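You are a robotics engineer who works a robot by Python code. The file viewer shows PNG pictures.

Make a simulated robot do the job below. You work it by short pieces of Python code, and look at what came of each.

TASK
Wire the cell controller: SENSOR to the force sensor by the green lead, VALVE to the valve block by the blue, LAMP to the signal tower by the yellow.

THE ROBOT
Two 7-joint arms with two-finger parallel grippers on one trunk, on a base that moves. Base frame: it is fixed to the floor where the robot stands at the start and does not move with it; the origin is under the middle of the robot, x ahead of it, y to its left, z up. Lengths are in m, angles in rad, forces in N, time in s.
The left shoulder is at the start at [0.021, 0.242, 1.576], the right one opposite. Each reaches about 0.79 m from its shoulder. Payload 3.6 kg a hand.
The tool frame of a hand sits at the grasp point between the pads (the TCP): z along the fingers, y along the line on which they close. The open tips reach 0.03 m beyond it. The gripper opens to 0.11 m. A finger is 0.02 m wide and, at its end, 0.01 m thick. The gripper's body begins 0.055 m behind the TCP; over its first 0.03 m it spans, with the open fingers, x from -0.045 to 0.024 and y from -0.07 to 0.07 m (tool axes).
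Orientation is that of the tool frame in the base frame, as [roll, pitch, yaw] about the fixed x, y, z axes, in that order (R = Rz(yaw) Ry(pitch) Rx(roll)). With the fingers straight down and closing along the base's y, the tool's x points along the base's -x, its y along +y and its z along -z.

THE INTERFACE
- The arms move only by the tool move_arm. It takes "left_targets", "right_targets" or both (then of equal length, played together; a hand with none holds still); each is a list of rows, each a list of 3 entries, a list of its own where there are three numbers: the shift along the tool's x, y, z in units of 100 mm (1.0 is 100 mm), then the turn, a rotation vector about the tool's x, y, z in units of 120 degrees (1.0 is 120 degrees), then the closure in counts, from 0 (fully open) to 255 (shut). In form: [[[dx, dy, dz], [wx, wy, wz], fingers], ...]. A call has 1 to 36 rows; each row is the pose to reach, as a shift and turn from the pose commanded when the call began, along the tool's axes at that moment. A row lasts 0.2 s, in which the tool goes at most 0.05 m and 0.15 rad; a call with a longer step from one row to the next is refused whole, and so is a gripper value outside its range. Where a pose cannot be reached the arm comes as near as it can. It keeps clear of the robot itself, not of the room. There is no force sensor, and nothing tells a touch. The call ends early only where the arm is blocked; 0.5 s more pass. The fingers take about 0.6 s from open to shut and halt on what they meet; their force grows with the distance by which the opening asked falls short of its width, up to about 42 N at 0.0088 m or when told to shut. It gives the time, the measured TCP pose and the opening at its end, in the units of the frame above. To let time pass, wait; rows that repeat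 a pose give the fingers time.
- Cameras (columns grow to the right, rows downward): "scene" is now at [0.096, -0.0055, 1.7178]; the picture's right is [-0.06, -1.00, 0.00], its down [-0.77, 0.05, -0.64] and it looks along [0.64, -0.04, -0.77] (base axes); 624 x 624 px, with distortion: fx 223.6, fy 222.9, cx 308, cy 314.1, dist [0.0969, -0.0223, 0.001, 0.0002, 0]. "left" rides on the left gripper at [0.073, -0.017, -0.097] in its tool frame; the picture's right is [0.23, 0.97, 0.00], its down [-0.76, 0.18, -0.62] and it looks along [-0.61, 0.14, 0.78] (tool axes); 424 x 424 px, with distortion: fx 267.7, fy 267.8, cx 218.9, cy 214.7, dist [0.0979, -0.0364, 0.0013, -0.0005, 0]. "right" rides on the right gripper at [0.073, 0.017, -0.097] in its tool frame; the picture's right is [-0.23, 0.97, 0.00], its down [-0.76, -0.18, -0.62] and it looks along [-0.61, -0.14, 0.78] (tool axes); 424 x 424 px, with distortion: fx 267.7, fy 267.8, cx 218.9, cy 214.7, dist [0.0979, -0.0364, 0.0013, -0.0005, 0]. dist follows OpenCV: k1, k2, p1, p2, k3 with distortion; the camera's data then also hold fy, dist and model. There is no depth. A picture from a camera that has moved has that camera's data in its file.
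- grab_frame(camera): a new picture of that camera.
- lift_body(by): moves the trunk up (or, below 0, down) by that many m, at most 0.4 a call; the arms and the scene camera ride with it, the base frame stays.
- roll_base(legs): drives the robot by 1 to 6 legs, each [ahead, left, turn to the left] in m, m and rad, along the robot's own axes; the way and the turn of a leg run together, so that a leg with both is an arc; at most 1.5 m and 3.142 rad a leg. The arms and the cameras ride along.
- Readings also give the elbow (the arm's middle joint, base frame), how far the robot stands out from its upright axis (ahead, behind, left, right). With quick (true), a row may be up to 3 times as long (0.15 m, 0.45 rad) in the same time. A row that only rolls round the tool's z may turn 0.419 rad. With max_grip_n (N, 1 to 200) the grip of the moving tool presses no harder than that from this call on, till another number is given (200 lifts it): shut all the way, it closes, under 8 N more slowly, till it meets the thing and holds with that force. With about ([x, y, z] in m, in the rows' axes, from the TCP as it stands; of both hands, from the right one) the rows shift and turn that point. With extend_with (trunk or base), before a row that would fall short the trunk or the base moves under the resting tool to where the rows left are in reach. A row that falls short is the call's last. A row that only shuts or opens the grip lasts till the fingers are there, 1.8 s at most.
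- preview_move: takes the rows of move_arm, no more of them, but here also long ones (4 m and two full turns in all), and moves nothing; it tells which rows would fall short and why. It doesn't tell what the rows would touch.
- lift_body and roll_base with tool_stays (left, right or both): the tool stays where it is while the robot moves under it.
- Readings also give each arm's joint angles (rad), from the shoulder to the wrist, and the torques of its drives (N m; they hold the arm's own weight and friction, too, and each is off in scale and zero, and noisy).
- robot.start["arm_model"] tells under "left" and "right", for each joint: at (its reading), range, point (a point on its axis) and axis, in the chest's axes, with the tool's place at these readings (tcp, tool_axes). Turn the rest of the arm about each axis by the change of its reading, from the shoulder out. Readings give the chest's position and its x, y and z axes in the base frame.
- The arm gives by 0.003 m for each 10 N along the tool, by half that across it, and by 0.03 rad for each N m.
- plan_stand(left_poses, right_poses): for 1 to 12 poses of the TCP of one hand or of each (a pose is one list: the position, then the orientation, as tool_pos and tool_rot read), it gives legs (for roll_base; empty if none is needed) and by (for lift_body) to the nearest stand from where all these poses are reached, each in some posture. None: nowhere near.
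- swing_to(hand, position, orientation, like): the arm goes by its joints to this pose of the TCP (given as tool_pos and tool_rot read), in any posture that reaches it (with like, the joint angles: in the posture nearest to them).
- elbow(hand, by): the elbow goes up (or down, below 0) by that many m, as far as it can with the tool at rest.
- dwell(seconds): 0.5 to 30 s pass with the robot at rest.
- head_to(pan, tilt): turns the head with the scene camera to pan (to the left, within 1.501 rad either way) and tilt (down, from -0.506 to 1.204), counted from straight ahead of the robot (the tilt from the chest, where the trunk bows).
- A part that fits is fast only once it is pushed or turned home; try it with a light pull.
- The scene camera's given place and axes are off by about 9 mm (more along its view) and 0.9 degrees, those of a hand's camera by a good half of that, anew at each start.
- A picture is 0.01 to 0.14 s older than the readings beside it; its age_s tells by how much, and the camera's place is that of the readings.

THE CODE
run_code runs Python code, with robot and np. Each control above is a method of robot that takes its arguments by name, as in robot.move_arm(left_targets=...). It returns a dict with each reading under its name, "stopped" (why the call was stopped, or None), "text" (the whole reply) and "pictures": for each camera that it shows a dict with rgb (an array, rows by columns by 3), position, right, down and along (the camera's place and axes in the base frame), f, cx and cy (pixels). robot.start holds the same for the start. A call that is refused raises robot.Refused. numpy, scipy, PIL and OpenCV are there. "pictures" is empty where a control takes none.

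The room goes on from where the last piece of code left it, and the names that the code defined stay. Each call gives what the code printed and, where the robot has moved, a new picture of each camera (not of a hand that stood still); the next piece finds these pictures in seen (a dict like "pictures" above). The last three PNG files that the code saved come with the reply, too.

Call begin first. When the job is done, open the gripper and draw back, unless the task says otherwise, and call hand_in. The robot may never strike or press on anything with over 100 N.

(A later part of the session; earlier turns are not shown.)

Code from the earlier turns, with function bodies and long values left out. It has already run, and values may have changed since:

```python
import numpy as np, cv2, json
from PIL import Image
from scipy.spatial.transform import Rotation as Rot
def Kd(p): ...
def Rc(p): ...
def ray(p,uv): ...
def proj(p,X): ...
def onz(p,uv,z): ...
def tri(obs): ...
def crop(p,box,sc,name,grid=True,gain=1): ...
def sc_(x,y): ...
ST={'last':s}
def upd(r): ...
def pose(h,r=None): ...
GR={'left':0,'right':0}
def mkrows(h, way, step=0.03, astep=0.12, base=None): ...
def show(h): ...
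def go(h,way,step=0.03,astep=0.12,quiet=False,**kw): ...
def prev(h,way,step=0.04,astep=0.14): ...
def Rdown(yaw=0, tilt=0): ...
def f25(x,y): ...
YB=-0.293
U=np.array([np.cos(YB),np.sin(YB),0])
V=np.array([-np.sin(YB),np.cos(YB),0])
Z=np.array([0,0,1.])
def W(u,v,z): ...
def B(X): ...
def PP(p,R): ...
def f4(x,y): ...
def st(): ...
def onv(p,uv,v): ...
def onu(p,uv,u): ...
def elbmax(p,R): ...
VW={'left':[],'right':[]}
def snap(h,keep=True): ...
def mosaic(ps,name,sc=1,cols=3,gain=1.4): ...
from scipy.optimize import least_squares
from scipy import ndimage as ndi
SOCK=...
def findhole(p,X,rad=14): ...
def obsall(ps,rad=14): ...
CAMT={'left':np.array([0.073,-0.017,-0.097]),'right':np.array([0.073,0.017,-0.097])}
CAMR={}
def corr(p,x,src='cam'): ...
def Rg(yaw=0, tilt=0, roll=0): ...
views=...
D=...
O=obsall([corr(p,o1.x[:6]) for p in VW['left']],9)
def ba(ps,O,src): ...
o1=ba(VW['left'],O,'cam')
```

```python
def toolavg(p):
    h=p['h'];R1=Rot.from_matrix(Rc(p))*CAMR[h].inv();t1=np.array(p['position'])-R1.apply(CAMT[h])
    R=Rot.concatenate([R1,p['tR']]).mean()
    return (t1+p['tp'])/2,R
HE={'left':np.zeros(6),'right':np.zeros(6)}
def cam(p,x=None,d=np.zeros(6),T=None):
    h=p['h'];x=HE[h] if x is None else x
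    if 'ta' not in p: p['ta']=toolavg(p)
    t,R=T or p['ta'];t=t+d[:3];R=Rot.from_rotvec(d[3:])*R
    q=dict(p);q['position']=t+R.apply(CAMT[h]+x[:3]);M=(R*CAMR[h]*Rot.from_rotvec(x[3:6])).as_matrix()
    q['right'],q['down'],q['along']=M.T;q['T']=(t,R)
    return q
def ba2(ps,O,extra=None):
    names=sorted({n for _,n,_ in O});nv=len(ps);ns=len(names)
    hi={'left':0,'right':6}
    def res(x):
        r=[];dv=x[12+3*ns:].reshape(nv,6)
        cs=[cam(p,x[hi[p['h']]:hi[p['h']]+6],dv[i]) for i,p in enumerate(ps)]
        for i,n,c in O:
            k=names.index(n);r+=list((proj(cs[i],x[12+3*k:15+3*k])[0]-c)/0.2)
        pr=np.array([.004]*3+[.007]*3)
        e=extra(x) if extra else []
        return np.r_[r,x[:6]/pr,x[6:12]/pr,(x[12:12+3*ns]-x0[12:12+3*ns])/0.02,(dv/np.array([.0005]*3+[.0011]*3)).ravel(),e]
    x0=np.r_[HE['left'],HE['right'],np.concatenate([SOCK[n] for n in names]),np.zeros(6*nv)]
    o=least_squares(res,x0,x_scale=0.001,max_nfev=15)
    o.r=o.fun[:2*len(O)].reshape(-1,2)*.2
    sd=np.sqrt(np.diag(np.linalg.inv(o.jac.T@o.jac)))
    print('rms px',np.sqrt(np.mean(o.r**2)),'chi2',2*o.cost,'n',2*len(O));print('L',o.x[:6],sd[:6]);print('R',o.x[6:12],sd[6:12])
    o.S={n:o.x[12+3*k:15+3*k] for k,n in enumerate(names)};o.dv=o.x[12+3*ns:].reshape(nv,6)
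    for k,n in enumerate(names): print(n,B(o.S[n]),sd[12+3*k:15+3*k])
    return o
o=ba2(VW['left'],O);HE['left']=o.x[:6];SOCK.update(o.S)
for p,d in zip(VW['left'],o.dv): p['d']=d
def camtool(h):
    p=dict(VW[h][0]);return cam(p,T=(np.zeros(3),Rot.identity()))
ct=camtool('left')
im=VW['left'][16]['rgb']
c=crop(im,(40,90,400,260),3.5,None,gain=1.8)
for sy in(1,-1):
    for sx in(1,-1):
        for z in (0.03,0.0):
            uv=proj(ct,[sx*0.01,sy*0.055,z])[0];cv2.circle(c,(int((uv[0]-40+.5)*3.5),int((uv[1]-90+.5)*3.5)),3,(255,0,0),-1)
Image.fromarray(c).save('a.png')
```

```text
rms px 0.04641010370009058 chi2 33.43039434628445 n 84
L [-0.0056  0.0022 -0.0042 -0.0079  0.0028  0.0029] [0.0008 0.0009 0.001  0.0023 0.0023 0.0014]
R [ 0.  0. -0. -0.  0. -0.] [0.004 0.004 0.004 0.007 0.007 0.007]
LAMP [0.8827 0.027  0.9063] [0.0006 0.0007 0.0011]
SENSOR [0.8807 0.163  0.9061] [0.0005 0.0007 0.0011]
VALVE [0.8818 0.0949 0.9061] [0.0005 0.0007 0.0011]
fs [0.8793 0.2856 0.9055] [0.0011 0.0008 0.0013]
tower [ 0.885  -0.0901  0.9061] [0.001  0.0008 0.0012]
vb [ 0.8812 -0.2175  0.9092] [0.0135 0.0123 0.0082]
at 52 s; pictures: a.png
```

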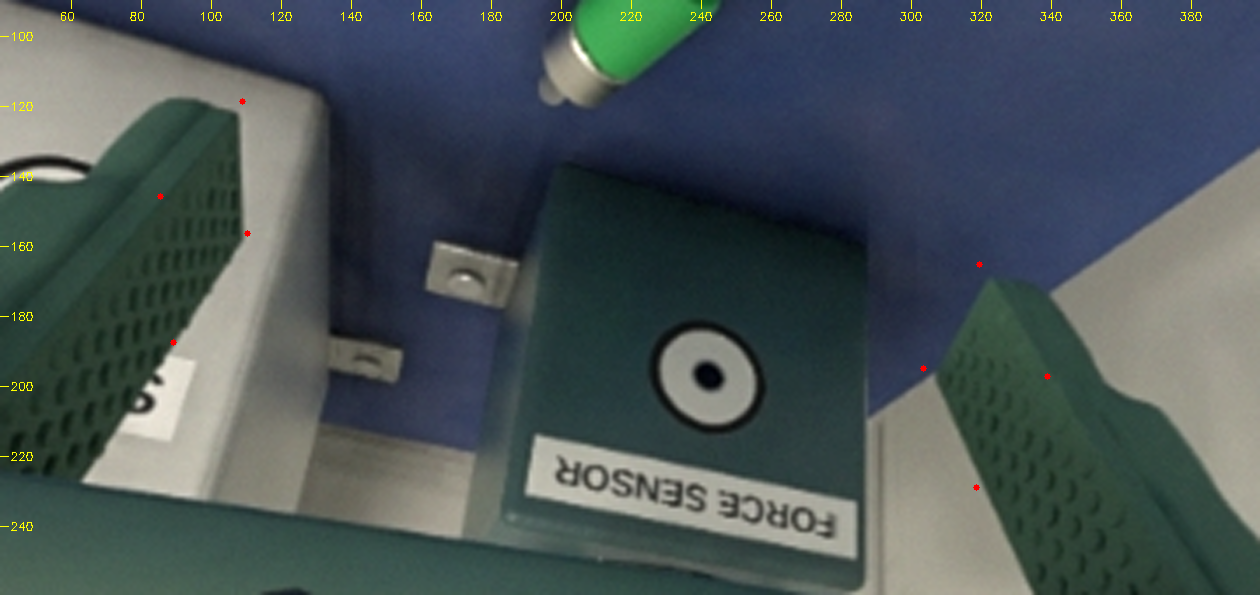

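```python
views=[(W(0.70,-0.26,1.02),Rg(0.3,0.4)),(W(0.77,-0.22,0.96),Rg(0,0.5)),(W(0.78,-0.20,0.95),Rg(0.5,0.3,0.15)),(W(0.77,-0.16,0.96),Rg(-0.4,0.4,-0.15)),(W(0.73,-0.14,0.95),Rg(0.1,0.65,0.1)),(W(0.79,-0.10,0.95),Rg(0.2,0.25,-0.2)),
(W(0.76,-0.10,0.96),Rg(0.6,0.55,0.2)),(W(0.76,-0.06,0.95),Rg(0.9,0.6,0.0))]
for v in views:
    go('right',[v],quiet=True);snap('right');print(B(ST['last']['right_tool_pos']),B(ST['last']['right_elbow']),ST['last']['right_joint angles'])
    if ST['last']['stopped']: break
mosaic(VW['right'],'a.png',0.9,4)
```

```text
[ 0.7015 -0.2598  1.0226] [ 0.5377 -0.5438  1.1163] [0.939, 0.49, -1.11, 2.051, 1.401, -2.065, 1.648]
[ 0.7684 -0.2191  0.9612] [ 0.5466 -0.474   1.0941] [0.897, 0.257, -1.161, 1.646, 1.011, -1.885, 1.73]
[ 0.7809 -0.201   0.9481] [ 0.5565 -0.4761  1.1114] [0.967, 0.258, -1.103, 1.419, 1.356, -1.606, 0.96]
[ 0.7693 -0.1592  0.9609] [ 0.5666 -0.359   1.1243] [1.023, -0.115, -1.197, 1.161, 1.215, -2.229, 2.217]
[ 0.7297 -0.1412  0.9493] [ 0.5507 -0.4484  1.0997] [0.942, 0.188, -1.424, 1.688, 0.784, -1.672, 1.894]
[ 0.7892 -0.0993  0.949 ] [ 0.57   -0.3057  1.1638] [1.159, -0.283, -1.323, 0.791, 1.227, -1.801, 1.4]
[ 0.7615 -0.1009  0.9615] [ 0.5632 -0.4421  1.1172] [1.002, 0.159, -1.274, 1.457, 1.117, -1.274, 1.019]
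[ 0.759  -0.0604  0.9499] [ 0.5703 -0.4066  1.1251] [1.037, 0.044, -1.365, 1.335, 1.056, -1.196, 0.712]
at 64 s; pictures: scene, right, a.png
```

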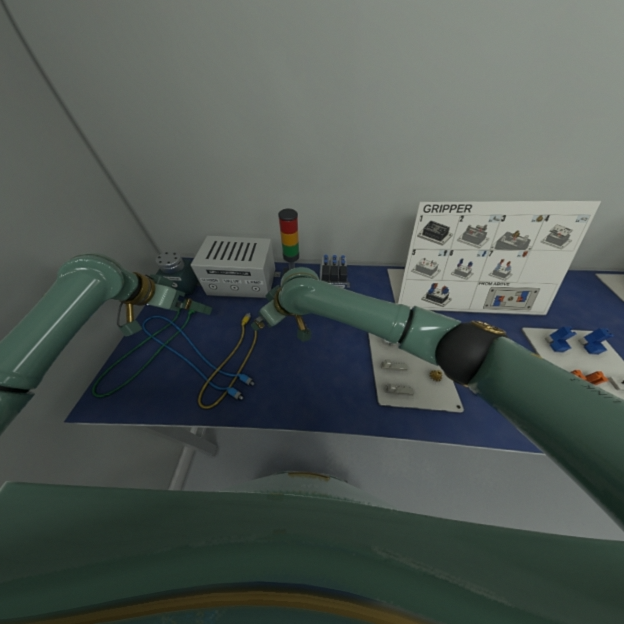

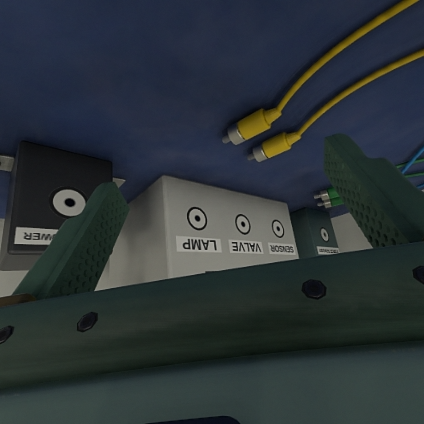

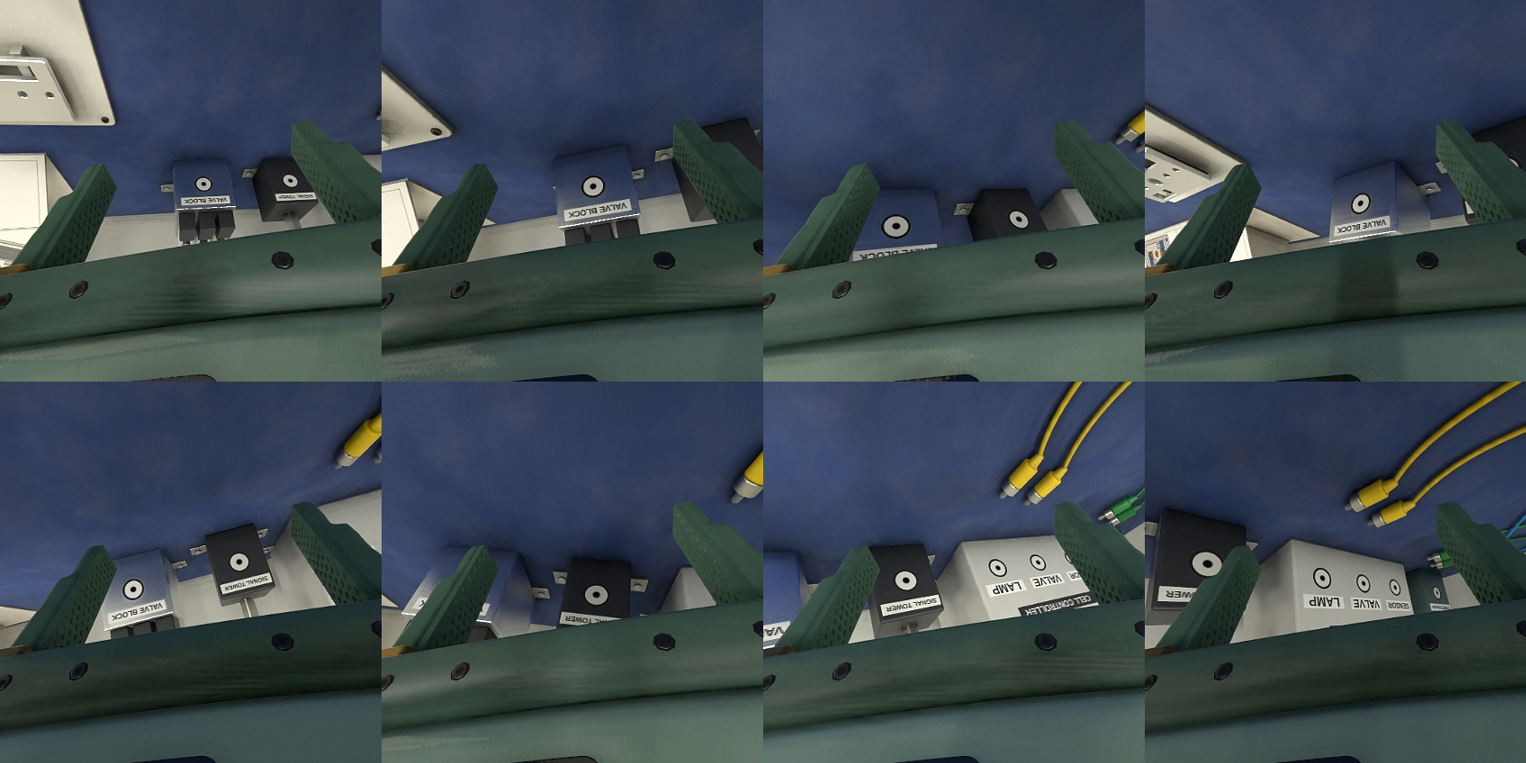

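```python
CAMR['right']=Rot.from_matrix(np.array([p['tR'].inv().as_matrix()@Rc(p) for p in VW['right']])).mean()
def findhole(p,X,rad=14,qmin=0.45):
    uv=proj(p,X)[0]
    if not(8<uv[0]<416 and 8<uv[1]<416): return None
    D=np.linalg.norm(X-p['position']);rp=0.003*p['f']/D
    g=p['rgb'].astype(float).mean(2)
    dog=ndi.gaussian_filter(g,rp*1.8)-ndi.gaussian_filter(g,rp*0.6)
    ys,xs=np.mgrid[0:424,0:424]
    m=(xs-uv[0])**2+(ys-uv[1])**2<rad**2
    i=np.argmax(np.where(m,dog,-1e9));y,x=divmod(i,424)
    c=np.array([x,y],float)
    for _ in range(4):
        d=np.hypot(xs-c[0],ys-c[1]);ring=(d>rp*1.5)&(d<rp*2.0);inn=d<rp*1.6
        hi=np.median(g[ring]);lo=g[inn].min()
        w=np.clip((hi-g)/(hi-lo+1e-6)-0.25,0,0.5)*inn
        if w.sum()==0: return None
        c=np.array([(w*xs).sum(),(w*ys).sum()])/w.sum()
    q=(np.percentile(g[ring],5)-lo)/(hi+1e-6)
    if q<qmin or hi<50: return None
    return c
OR=obsall([cam(p) for p in VW['right']],12)
for i,n,c in OR: print(i,n,c,c-proj(cam(VW['right'][i]),SOCK[n])[0])
nl=len(VW['left']);PS=VW['left']+VW['right'];OO=O+[(i+nl,n,c) for i,n,c in OR]
o=ba2(PS,OO)
print(o.r.T.round(1))
```

```text
0 tower [322.1992 200.3085] [-3.2172  0.2347]
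0 vb [225.896  203.9517] [-4.7725  0.4311]
1 vb [234.6134 206.5708] [-3.7844 -0.4029]
2 tower [283.7953 243.1489] [-3.2866 -0.7796]
2 vb [147.4199 250.7635] [-6.2636 -0.416 ]
3 vb [239.2551 225.4721] [-0.4913 -1.4606]
4 tower [265.3789 199.8329] [-2.2591 -0.3949]
4 vb [147.5994 230.4333] [-2.4712 -1.8576]
5 tower [238.1328 236.3184] [-2.2542 -1.8081]
6 VALVE [305.0057 200.4624] [-3.174   0.1033]
6 LAMP [260.3592 206.4629] [-3.0708 -0.1898]
6 tower [158.2707 220.4039] [-2.4653 -0.5668]
7 SENSOR [277.8349 228.3153] [-2.5536 -0.3697]
7 VALVE [242.6443 223.7754] [-2.4552 -0.6614]
7 LAMP [197.0318 217.9381] [-2.353  -1.0965]
7 tower [ 69.4044 202.1001] [-1.4956 -1.7628]
rms px 0.04978724111028095 chi2 44.05689757451063 n 116
L [-0.0057  0.002  -0.0034 -0.0084  0.0039  0.0028] [0.0008 0.0008 0.0008 0.0022 0.0019 0.0013]
R [-0.0003  0.0006 -0.0023  0.0036  0.0057 -0.0018] [0.0009 0.001  0.0009 0.0031 0.0028 0.0021]
LAMP [0.8832 0.0272 0.9057] [0.0005 0.0006 0.0009]
SENSOR [0.8808 0.1631 0.9057] [0.0004 0.0006 0.0009]
VALVE [0.882  0.0951 0.9057] [0.0004 0.0006 0.0009]
fs [0.8794 0.2855 0.9052] [0.0011 0.0007 0.0011]
tower [ 0.8855 -0.0899  0.9056] [0.0007 0.0006 0.0009]
vb [ 0.8875 -0.2198  0.9058] [0.0007 0.0007 0.001 ]
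[[-0.1  0.1  0.   0.1 -0.1  0.1  0.  -0.  -0.1  0.1 -0.  -0.1 -0.  -0.   0.   0.  -0.  -0.   0.1  0.  -0.   0.  -0.   0.   0.1 -0.  -0.1 -0.   0.  -0.1 -0.
   0.1 -0.  -0.1  0.1 -0.   0.   0.  -0.1 -0.  -0.   0.   0.1 -0.  -0.1  0.   0.  -0.1 -0.1  0.   0.  -0.   0.1  0.  -0.   0.   0.1 -0. ]
 [-0.   0.  -0.1  0.   0.  -0.1  0.   0.1  0.   0.1 -0.1  0.   0.   0.1 -0.1  0.   0.  -0.   0.   0.  -0.1 -0.   0.1 -0.   0.1 -0.  -0.1 -0.   0.  -0.1  0.
   0.  -0.  -0.  -0.   0.  -0.1  0.   0.  -0.  -0.   0.1 -0.   0.  -0.   0.  -0.1  0.1 -0.1  0.   0.1 -0.   0.  -0.1 -0.1 -0.   0.1 -0. ]]
at 64 s; pictures: none, as the robot has not moved
```

```python
HE['left']=o.x[:6];HE['right']=o.x[6:12];SOCK.update(o.S)
for p,d in zip(PS,o.dv): p['d']=d
def C(p): return cam(p,d=p.get('d',np.zeros(6)))
def ortho(p,u0,u1,v0,v1,z,ppm=8000,gain=1.5,tick=0.01):
    # picture: up = +u, left = +v
    us=np.arange(u1,u0,-1/ppm);vs=np.arange(v1,v0,-1/ppm)
    UU,VV=np.meshgrid(us,vs,indexing='ij')
    X=UU[...,None]*U+VV[...,None]*V+z*Z
    K,d=Kd(p);Xc=(X-p['position'])@Rc(p);x=Xc[...,0]/Xc[...,2];y=Xc[...,1]/Xc[...,2];r2=x*x+y*y;k=1+d[0]*r2+d[1]*r2*r2
    xd=x*k+2*d[2]*x*y+d[3]*(r2+2*x*x);yd=y*k+d[2]*(r2+2*y*y)+2*d[3]*x*y
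    mx=(K[0,0]*xd+K[0,2]).astype(np.float32);my=(K[1,1]*yd+K[1,2]).astype(np.float32);mx[(Xc[...,2]<=0)|(r2>2)]=-10
    im=cv2.remap(np.clip(p['rgb']*float(gain),0,255).astype(np.uint8),mx,my,cv2.INTER_CUBIC)
    for u in np.arange(np.ceil(u0/tick)*tick,u1,tick):
        Y=int((u1-u)*ppm);cv2.line(im,(0,Y),(8,Y),(255,255,0),1);cv2.putText(im,'%d'%round(u*1000),(10,Y+4),0,.4,(255,255,0),1)
        for v in np.arange(np.ceil(v0/tick)*tick,v1,tick): cv2.circle(im,(int((v1-v)*ppm),Y),1,(255,120,120),-1)
    for v in np.arange(np.ceil(v0/tick)*tick,v1,tick):
        Xp=int((v1-v)*ppm);cv2.line(im,(Xp,0),(Xp,8),(255,255,0),1);cv2.putText(im,'%d'%round(v*1000),(Xp-12,20),0,.4,(255,255,0),1)
    return im
def save(ims,name,cols=None):
    cols=cols or len(ims);ims=list(ims)
    while len(ims)%cols: ims.append(ims[0]*0)
    Image.fromarray(np.vstack([np.hstack(ims[i:i+cols]) for i in range(0,len(ims),cols)])).save(name)
save([ortho(C(VW['left'][i]),0.77,0.86,0.17,0.27,0.8735,6000) for i in (2,15,16,13)],'a.png',2)
```

```text
at 64 s; pictures: a.png
```

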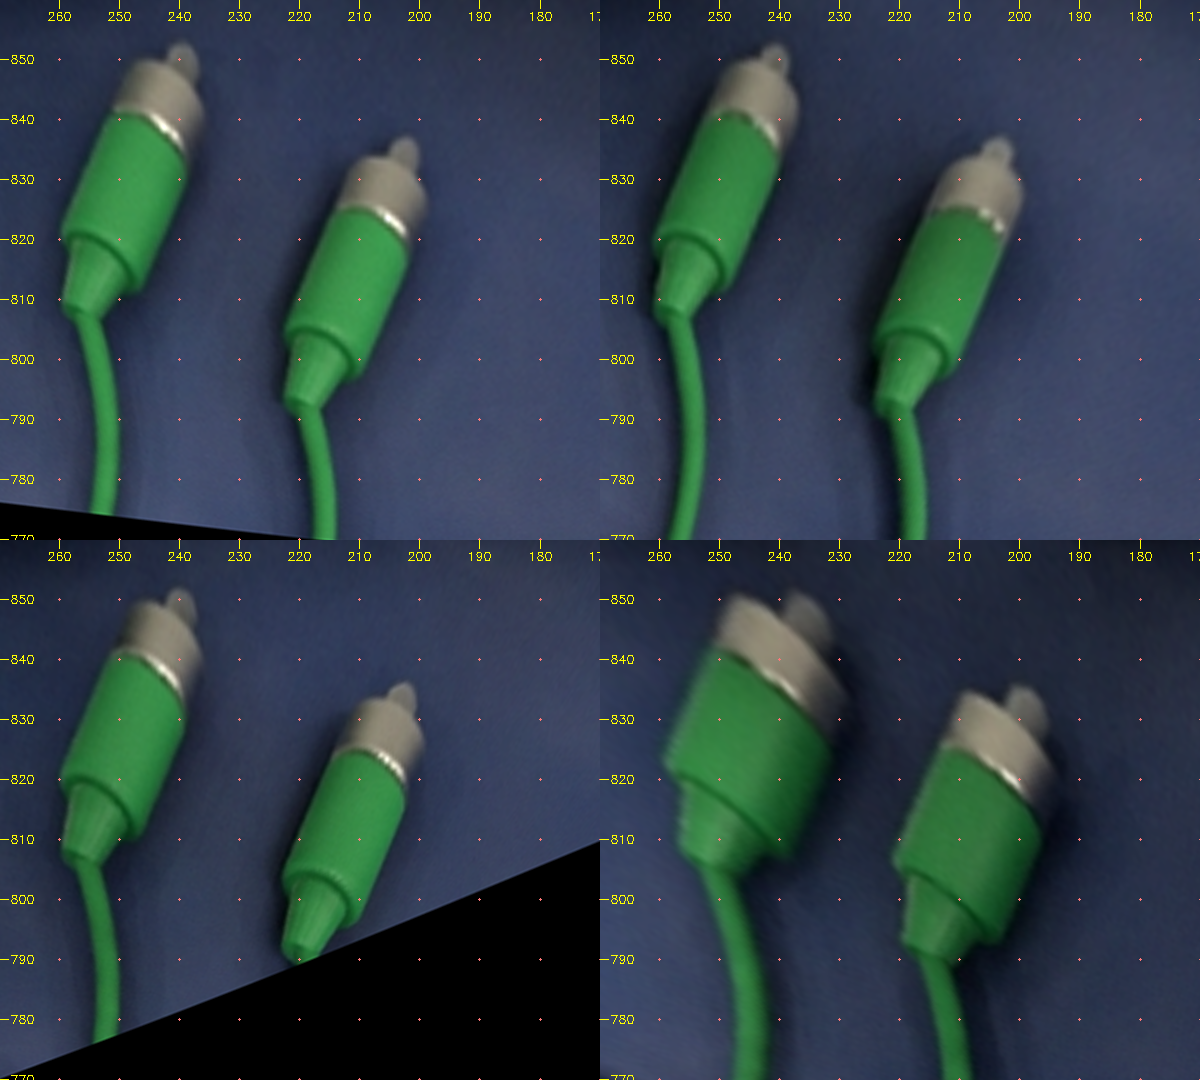

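```python
PL=dict(R=0.0068,Rc=0.007,Lc=0.0085,Lb=0.023,rp=0.00225,Lp=0.011)
def axis_from(yaw,pit): return np.array([np.cos(yaw)*np.cos(pit),np.sin(yaw)*np.cos(pit),np.sin(pit)])
def plug_pts(o,a,c,m):
    d=c-o;sc=d@a;e1=d-sc*a;dp=np.linalg.norm(e1);e1=e1/dp;e2=np.cross(a,e1)
    P=[];T=[];K=[]
    def line(r,s0,s1,n,k):
        th=np.arccos(r/dp)
        for sg in(1,-1):
            for s_ in np.linspace(s0,s1,n): P.append(o+s_*a+r*(np.cos(th)*e1+sg*np.sin(th)*e2));T.append(a);K.append(k)
    def circ(r,s_,ths,k):
        for t in ths: P.append(o+s_*a+r*(np.cos(t)*e1+np.sin(t)*e2));T.append(-np.sin(t)*e1+np.cos(t)*e2);K.append(k)
    line(m['R'],-m['Lc']-m['Lb']+0.002,-m['Lc']-0.002,10,0)
    line(m['Rc'],-m['Lc']+0.0015,-0.0015,5,1)
    circ(m['Rc'],0,[-1.2,-1.0,-.8,-.6,.6,.8,1.0,1.2],2)
    circ(m['Rc'],-m['Lc'],np.linspace(-1.1,1.1,9),3)
    line(m['rp'],0.002,m['Lp']-m['rp'],5,4)
    cc=o+(m['Lp']-m['rp'])*a;w=(c-cc)/np.linalg.norm(c-cc);f=np.cross(e2,w);f=f*np.sign(f@a)
    for t in np.linspace(-1.2,1.2,7): P.append(cc+m['rp']*(np.cos(t)*f+np.sin(t)*e2));T.append(-np.sin(t)*f+np.cos(t)*e2);K.append(5)
    circ(m['R'],-m['Lc']-m['Lb'],[-1.2,-.9,-.6,-.3,0,.3,.6,.9,1.2],6)
    P=np.array(P);T=np.array(T);K=np.array(K);vis=np.ones(len(P),bool)
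    if sc<0:
        for i in np.where((K==4)|(K==5))[0]:
            s_=(P[i]-o)@a;X=P[i]+(c-P[i])*s_/(s_-sc)
            vis[i]=np.linalg.norm(X-o)>m['Rc']+0.0008
    return P,T,K,vis
def raybox(c,P,T,lo,hi):
    t,R=T;c=R.inv().apply(c-t);P=R.inv().apply(P-t);d=P-c
    with np.errstate(all='ignore'):
        t0=(lo-c)/d;t1=(hi-c)/d
    a=np.minimum(t0,t1).max(1);b=np.maximum(t0,t1).min(1)
    return (a<b)&(a<1)&(b>0)
def fingerocc(c,P,hands):
    occ=np.zeros(len(P),bool)
    for T,gap in hands:
        for sg in(1,-1):
            ys=sorted([sg*(gap/2+0.0005),sg*(gap/2+0.014)])
            occ|=raybox(c,P,T,np.array([-.0115,ys[0],-.06]),np.array([.0115,ys[1],.031]))
        occ|=raybox(c,P,T,np.array([-.045,-.07,-.085]),np.array([.024,.07,-.055]))
    return occ
def edges(q,P,T,rng):
    uv=proj(q,P);tv=proj(q,P+T*1e-4)-uv;tv/=np.linalg.norm(tv,axis=1)[:,None];n=np.c_[-tv[:,1],tv[:,0]]
    if 'fl' not in q: q['fl']=np.sqrt(q['rgb'].astype(np.float32)+4)
    ts=np.arange(-rng-1,rng+1.01,0.25)
    acc=0
    for off in(-.7,0,.7):
        X=uv[:,None]+ts[None,:,None]*n[:,None]+off*tv[:,None]
        acc=acc+np.stack([ndi.map_coordinates(q['fl'][...,k],[X[...,1],X[...,0]],order=1,mode='nearest') for k in range(3)],-1)/3
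    g=np.linalg.norm(ndi.gaussian_filter1d(acc,2.5,axis=1,order=1),axis=2)*4
    gw=g*np.exp(-0.5*(ts/(rng*1.0))**2);gw[:,:4]=0;gw[:,-4:]=0
    j=gw.argmax(1);ii=np.arange(len(P))
    for _ in range(3):
        j=np.clip(j+(g[ii,j+1]>g[ii,j])-1*(g[ii,j-1]>g[ii,j]),2,len(ts)-3)
    a,b,c=g[ii,j-1],g[ii,j],g[ii,j+1];dl=np.clip(0.5*(a-c)/np.minimum(a-2*b+c,-1e-9),-1,1)
    E=uv+(ts[j]+dl*.25)[:,None]*n
    ok=(b>0.35)&(uv.min(1)>3)&(uv.max(1)<420)&(abs(ts[j])<rng)
    return E,n,ok
def fitplug(qs,x0,free=(),m0=None,rngs=(5,3,2,1.5),hands=None,prior=None,skip=(),frame=None):
    # x=[ox,oy,oz,yaw,pitch] in the frame the cameras qs are given in
    m0=dict(m0 or PL);x=np.r_[x0,[m0[k] for k in free]];x00=x.copy()
    pr=np.r_[prior if prior is not None else [.02,.02,.02,.5,.3],[0.003]*len(free)]
    def mm(x): return {**m0,**dict(zip(free,x[5:]))}
    for rng in rngs:
        D=[]
        for k,q in enumerate(qs):
            P,T,K,vis=plug_pts(x[:3],axis_from(*x[3:5]),q['position'],mm(x))
            E,n,ok=edges(q,P,T,rng)
            ok&=vis&~fingerocc(q['position'],P,[(q['T'],q['gap'])]+(hands or []))&~np.isin(K,skip)
            D.append((E,n,ok))
        def res(x):
            r=[]
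            for q,(E,n,ok) in zip(qs,D):
                P=plug_pts(x[:3],axis_from(*x[3:5]),q['position'],mm(x))[0]
                r.append(((proj(q,P)-E)*n).sum(1)[ok])
            return np.r_[np.concatenate(r),(x-x00)/pr*0.5]
        o=least_squares(res,x,x_scale=np.r_[[.001]*3,.03,.03,[.001]*len(free)],loss='soft_l1',f_scale=0.4,max_nfev=15);x=o.x
    return x[:5],mm(x),D,float(np.median(abs(o.fun)))
def drawplug(q,x,m=None,D=None,half=45,sc=6,gain=1.6,extra=None):
    P,T,K,vis=plug_pts(x[:3],axis_from(*x[3:5]),q['position'],m or PL);uv=proj(q,P)
    c=np.round(uv.mean(0)).astype(int);x0,y0=c-half
    pad=cv2.copyMakeBorder(q['rgb'],300,300,300,300,0)
    im=crop(pad,(x0+300,y0+300,x0+300+2*half,y0+300+2*half),sc,None,False,gain)
    for i,w in enumerate(uv):
        if vis[i]: cv2.circle(im,tuple(((w-[x0,y0]+.5)*sc).astype(int).tolist()),2 if D is None or D[2][i] else 1,(255,0,0) if D is None or D[2][i] else (255,0,255),-1)
    if extra is not None:
        for w in proj(q,extra): cv2.drawMarker(im,tuple(((w-[x0,y0]+.5)*sc).astype(int).tolist()),(0,255,255),0,10,1)
    return im
qs=[C(VW['left'][i]) for i in (1,2,3,13,14,15,16,17)]
xg1,m,D,e=fitplug(qs,np.r_[W(0.826,0.207,0.875),YB-0.42,0],free=list(PL),rngs=(5,4,3,2,2,1.5))
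print(B(xg1[:3]),xg1[3]-YB,xg1[4],m,e)
save([drawplug(q,xg1,m,d,40,5) for q,d in zip(qs,D)],'a.png',4)
```

```text
[0.8315 0.2051 0.8683] -0.3904892057132549 -0.009881218228051093 {'R': np.float64(0.007540523860962773), 'Rc': np.float64(0.007181581850627066), 'Lc': np.float64(0.00919083430215333), 'Lb': np.float64(0.021975896330100102), 'rp': np.float64(0.0027283065193681537), 'Lp': np.float64(0.009682716961077172)} 0.1823863908557298
at 64 s; pictures: a.png
```

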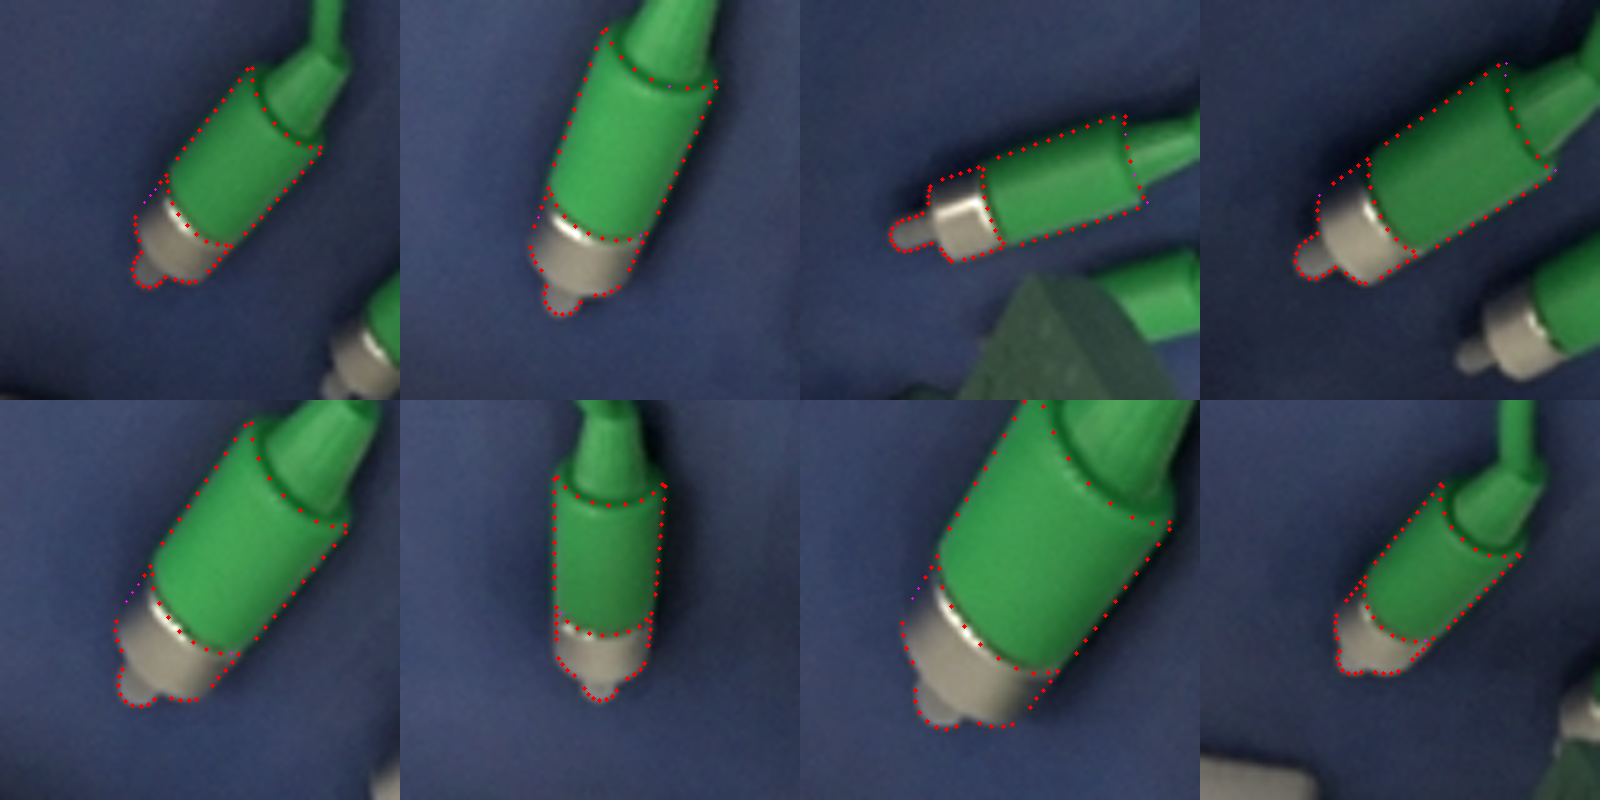

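```python
PL=dict(R=0.0074,Rc=0.0072,Lc=0.0092,Lb=0.022,rp=0.0027,Lp=0.0098)
qs=[C(VW['left'][i]) for i in (1,2,13,14,15,16)]
xg2,m,D,e=fitplug(qs,np.r_[W(0.847,0.242,0.868),YB-0.40,0],rngs=(6,4,3,2,2,1.5))
print(B(xg2[:3]),xg2[3]-YB,xg2[4],e)
save([drawplug(q,xg2,m,d,40,4) for q,d in zip(qs,D)],'a.png',3)
TH=0.40;ZB=0.861
def grasp_pose(x,th=TH,clear=0.0012,sc=-0.021):
    a=axis_from(x[3],0);R=Rg(x[3]-YB,th)
    h=0.007-clear;mid=h*(1/np.tan(th)-np.tan(th))/2
    corner=x[:3]+a*(sc-mid);corner[2]=ZB+clear
    return corner-R.apply([0.01,0,0.03]),R
gp,gR=grasp_pose(xg1);print(B(gp),elbmax(gp,gR))
go('left',[(gp+[0,0,0.06],gR,180),(gp+[0,0,0.035],gR)]);st()
pl=snap('left')
```

```text
[0.8473 0.2432 0.8684] -0.37842871498252456 -0.025543494760302664 0.2190837277666052
[0.8046 0.2162 0.8937] (0.304, 0.516, 0.244)
left [ 0.8339 -0.0255  0.9296] [-3.141  0.392  2.454] gap 0.0328 q [0.559, 0.693, -0.319, 1.365, 1.337, -1.573, 0.169] elb [0.5035, 0.1124, 1.0904]
left B [0.8057 0.2164 0.9296] elbowB [0.4496 0.253  1.0904] q [0.559, 0.693, -0.319, 1.365, 1.337, -1.573, 0.169] gap 0.0328
right B [ 0.7589 -0.0604  0.9498] elbowB [ 0.5703 -0.4066  1.1251] q [1.037, 0.045, -1.363, 1.335, 1.056, -1.196, 0.714] gap 0.1102
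base [ 0.2641 -0.1782] -0.29 out [0.57, 0.316, 0.506, 0.301] chest [ 0.2894 -0.1783  1.2949]
at 66 s; pictures: scene, left, a.png
```

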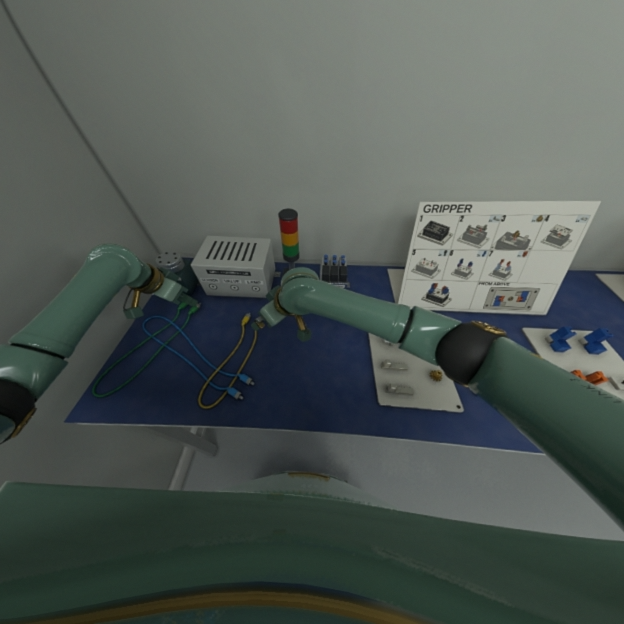

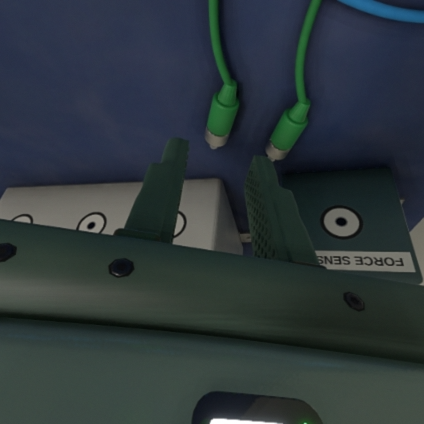

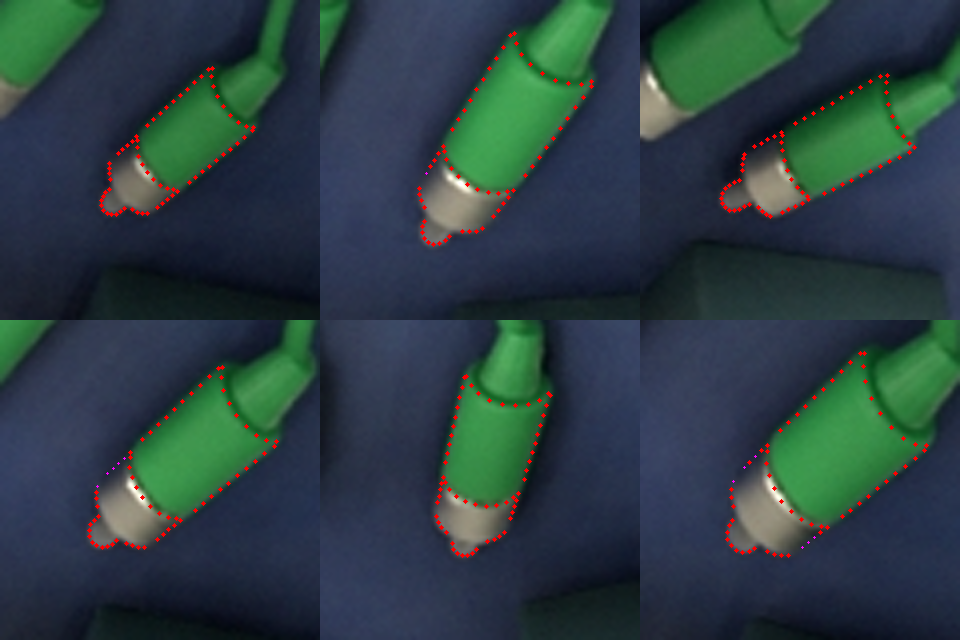

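```python
def look_pose(h,X,dist,yaw,tilt,uv=(215,175)):
    ct=camtool(h);o_,d=ray(ct,uv);R=Rg(yaw,tilt)
    return np.array(X)-R.apply(o_+d*dist),R
op,oR=look_pose('right',W(0.84,0.185,0.885),0.30,1.25,0.6);print(B(op))
prev('right',[(op,oR)])
go('right',[(op,oR)]);st()
pr=snap('right');pl=snap('left')
def fingerpts(T,gap):
    return np.array([T[0]+T[1].apply([sx*.01,sy*gap/2,z]) for sx in(1,-1) for sy in(1,-1) for z in(.03,0.0)])
def mark(q,X,half=60,sc=5,gain=1.8,ctr=None):
    uv=proj(q,X);c=np.round(uv.mean(0) if ctr is None else proj(q,ctr)[0]).astype(int);x0,y0=c-half
    pad=cv2.copyMakeBorder(q['rgb'],300,300,300,300,0)
    im=crop(pad,(x0+300,y0+300,x0+300+2*half,y0+300+2*half),sc,None,False,gain)
    for w in uv: cv2.circle(im,tuple(((w-[x0,y0]+.5)*sc).astype(int).tolist()),2,(255,0,0),-1)
    return im
ql,qr=C(pl),C(pr)
F=fingerpts(ql['T'],ql['gap'])
save([mark(ql,F,70,5),mark(qr,F,50,7)],'a.png')
save([drawplug(ql,xg1),drawplug(qr,xg1,half=30,sc=9)],'b.png')
```

```text
[0.7748 0.0481 0.9769]
every row is in reach
right [ 0.7546 -0.1755  0.9758] [ 3.137  0.596 -2.181] gap 0.1102 q [1.164, -0.393, -1.257, 0.621, 1.412, -1.075, -0.068] elb [0.4548, -0.424, 1.1744]
left B [0.8057 0.2166 0.9296] elbowB [0.4498 0.2551 1.0884] q [0.559, 0.693, -0.319, 1.367, 1.337, -1.573, 0.171] gap 0.0328
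right B [0.7731 0.0499 0.9758] elbowB [ 0.5579 -0.2746  1.1744] q [1.164, -0.393, -1.257, 0.621, 1.412, -1.075, -0.068] gap 0.1102
base [ 0.2642 -0.1782] -0.29 out [0.578, 0.316, 0.507, 0.311] chest [ 0.2893 -0.178   1.2949]
at 67 s; pictures: scene, right, a.png, b.png
```

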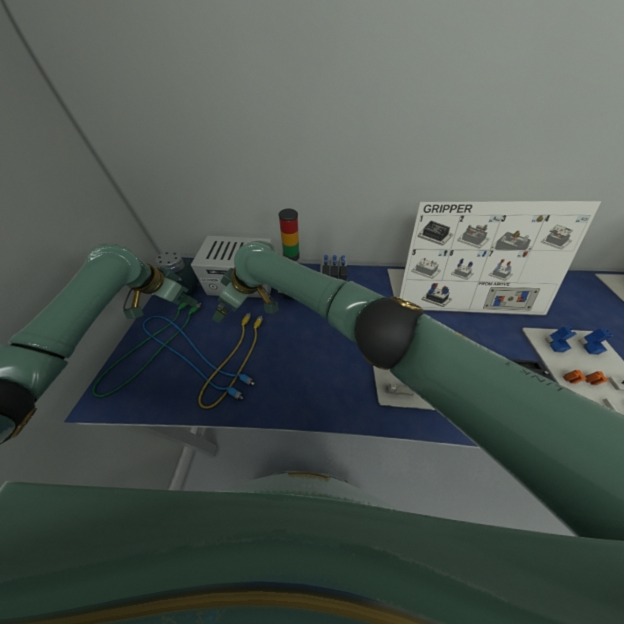

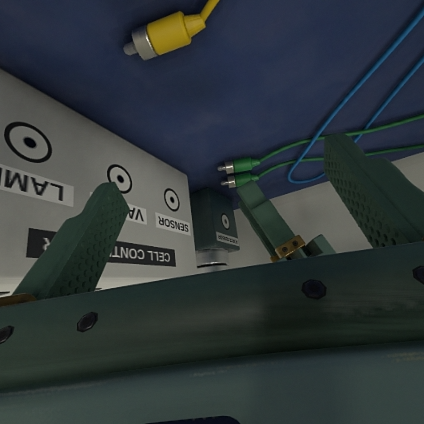

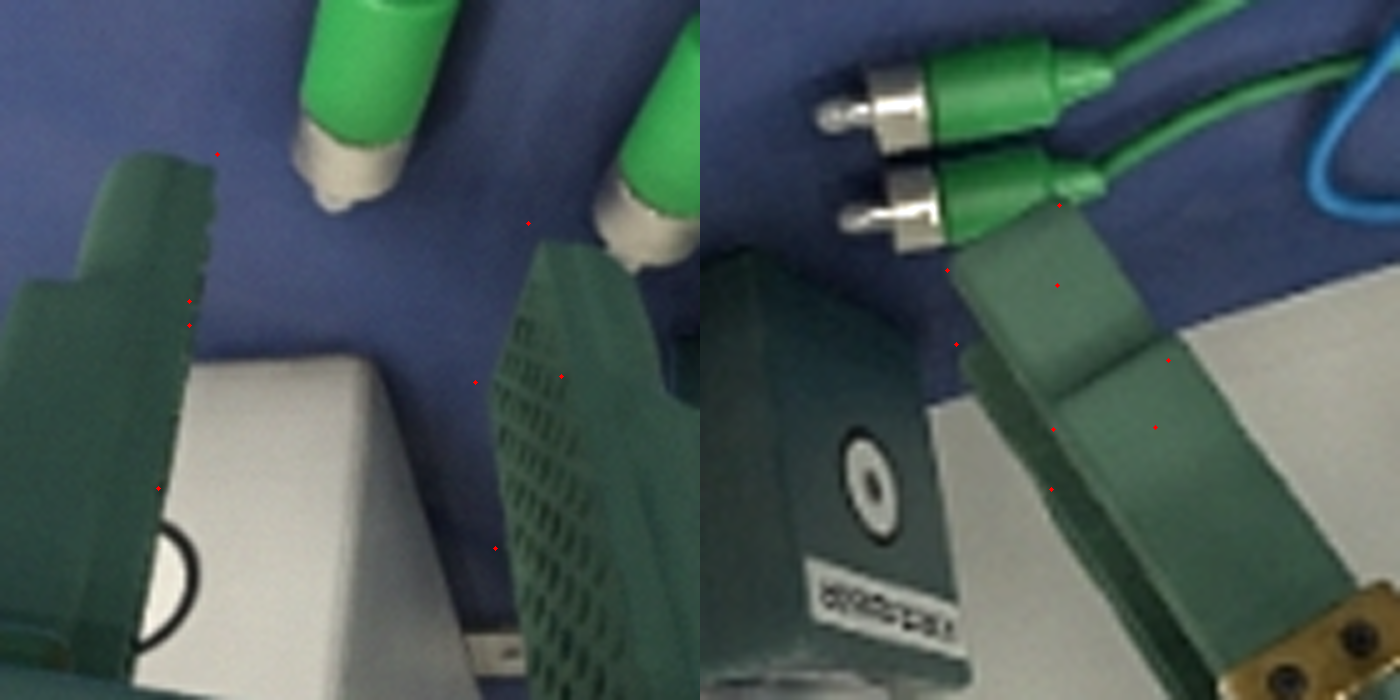

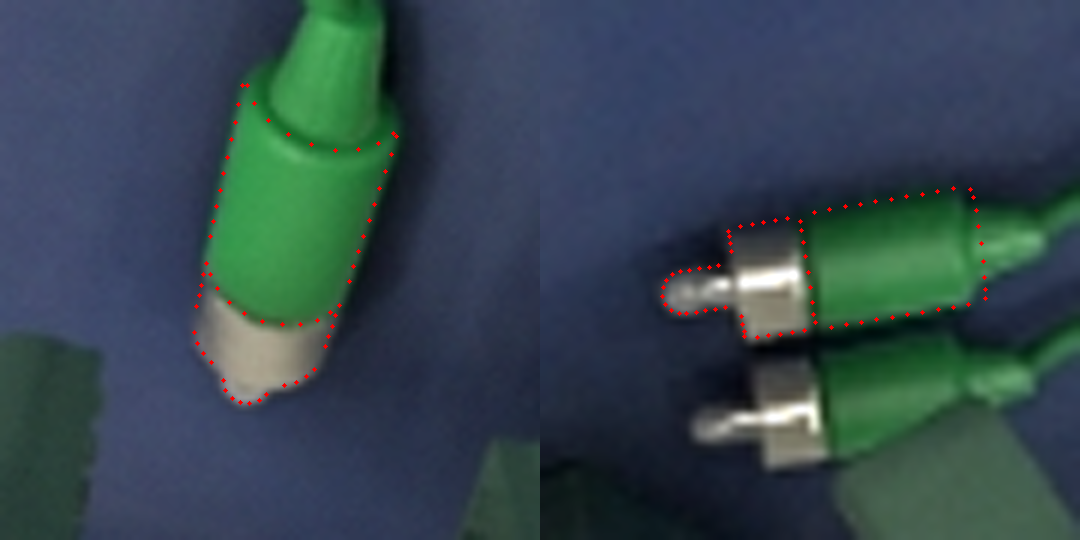

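```python
def cur(h): return C(snap(h,False))['T']
def go2(h,way,step=0.02,astep=0.1,base=None,**kw):
    rows,g=mkrows(h,way,step,astep,base=base or cur(h))
    assert len(rows)<=36,len(rows)
    r=upd(robot.move_arm(**{h+'_targets':rows},**kw));GR[h]=g
    return r
go2('left',[(gp+[0,0,0.015],gR),(gp+[0,0,0.003],gR)],step=0.01)
ql=C(snap('left'));qr=C(snap('right'));T=ql['T']
print(B(T[0]-gp),(gR.inv()*T[1]).as_rotvec())
F=fingerpts(ql['T'],ql['gap'])
save([mark(ql,F,70,5),mark(qr,F,50,7)],'a.png')
```

```text
[-0.0017  0.0001  0.0038] [-0.0039 -0.0033 -0.0024]
at 69 s; pictures: scene, left, a.png
```

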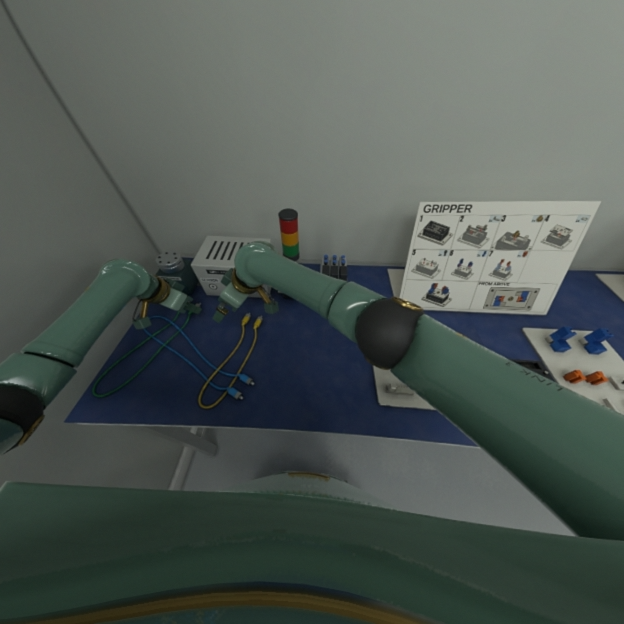

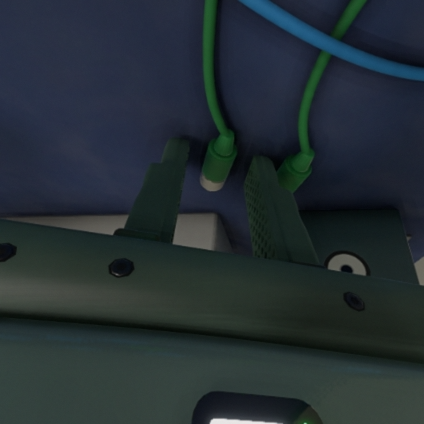

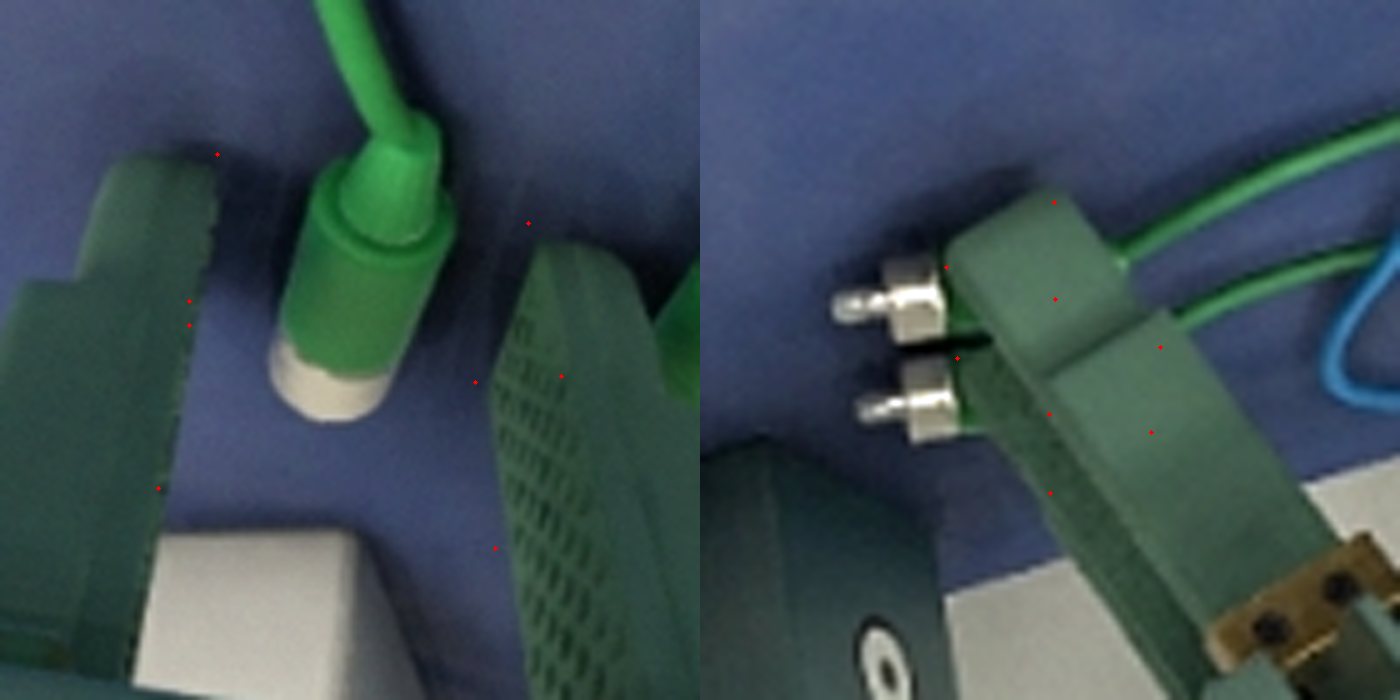

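```python
go2('left',[(gp+[0,0,-0.0003],gR)],step=0.005)
T=cur('left');print(B(T[0]-gp))
def grip(h,gs,**kw):
    r=upd(robot.move_arm(**{h+'_targets':[[[0,0,0],[0,0,0],int(g)] for g in gs]},**kw));GR[h]=int(gs[-1]);print('gap',r[h+'_finger_gap'],r[h+'_joint torques']);return r
print(ST['last']['left_joint torques'])
grip('left',[205,215,255,255])
go2('left',[(gp+[0,0,0.037],gR)],step=0.01)
ql=C(snap('left'));qr=C(snap('right'));T=ql['T'];print(ql['gap'])
x0=xg1.copy();x0[:3]+=T[0]-gp
xh,m,D,e=fitplug([ql,qr],x0,hands=[(T,ql['gap'])],prior=[.005,.005,.005,.1,.1])
print(B(xh[:3]),xh[3]-YB,xh[4],e, 'in tool',T[1].inv().apply(xh[:3]-T[0]),T[1].inv().apply(axis_from(*xh[3:5])))
save([drawplug(ql,xh,None,D[0]),drawplug(qr,xh,None,D[1],half=30,sc=9)],'b.png')
```

```text
[ 0.0011 -0.0006 -0.0014]
[12.26, 7.65, 5.87, 4.11, 0.38, 0.53, -0.37]
gap 0.0139 [11.86, 8.28, 5.79, 3.57, 0.48, 0.41, -0.35]
0.0139
[0.8324 0.2054 0.9073] -0.3715230743460041 0.031208301892575827 0.39980106552279004 in tool [-0.0178  0.0013  0.0322] [-0.9351  0.0226  0.3536]
at 72 s; pictures: scene, left, b.png
```

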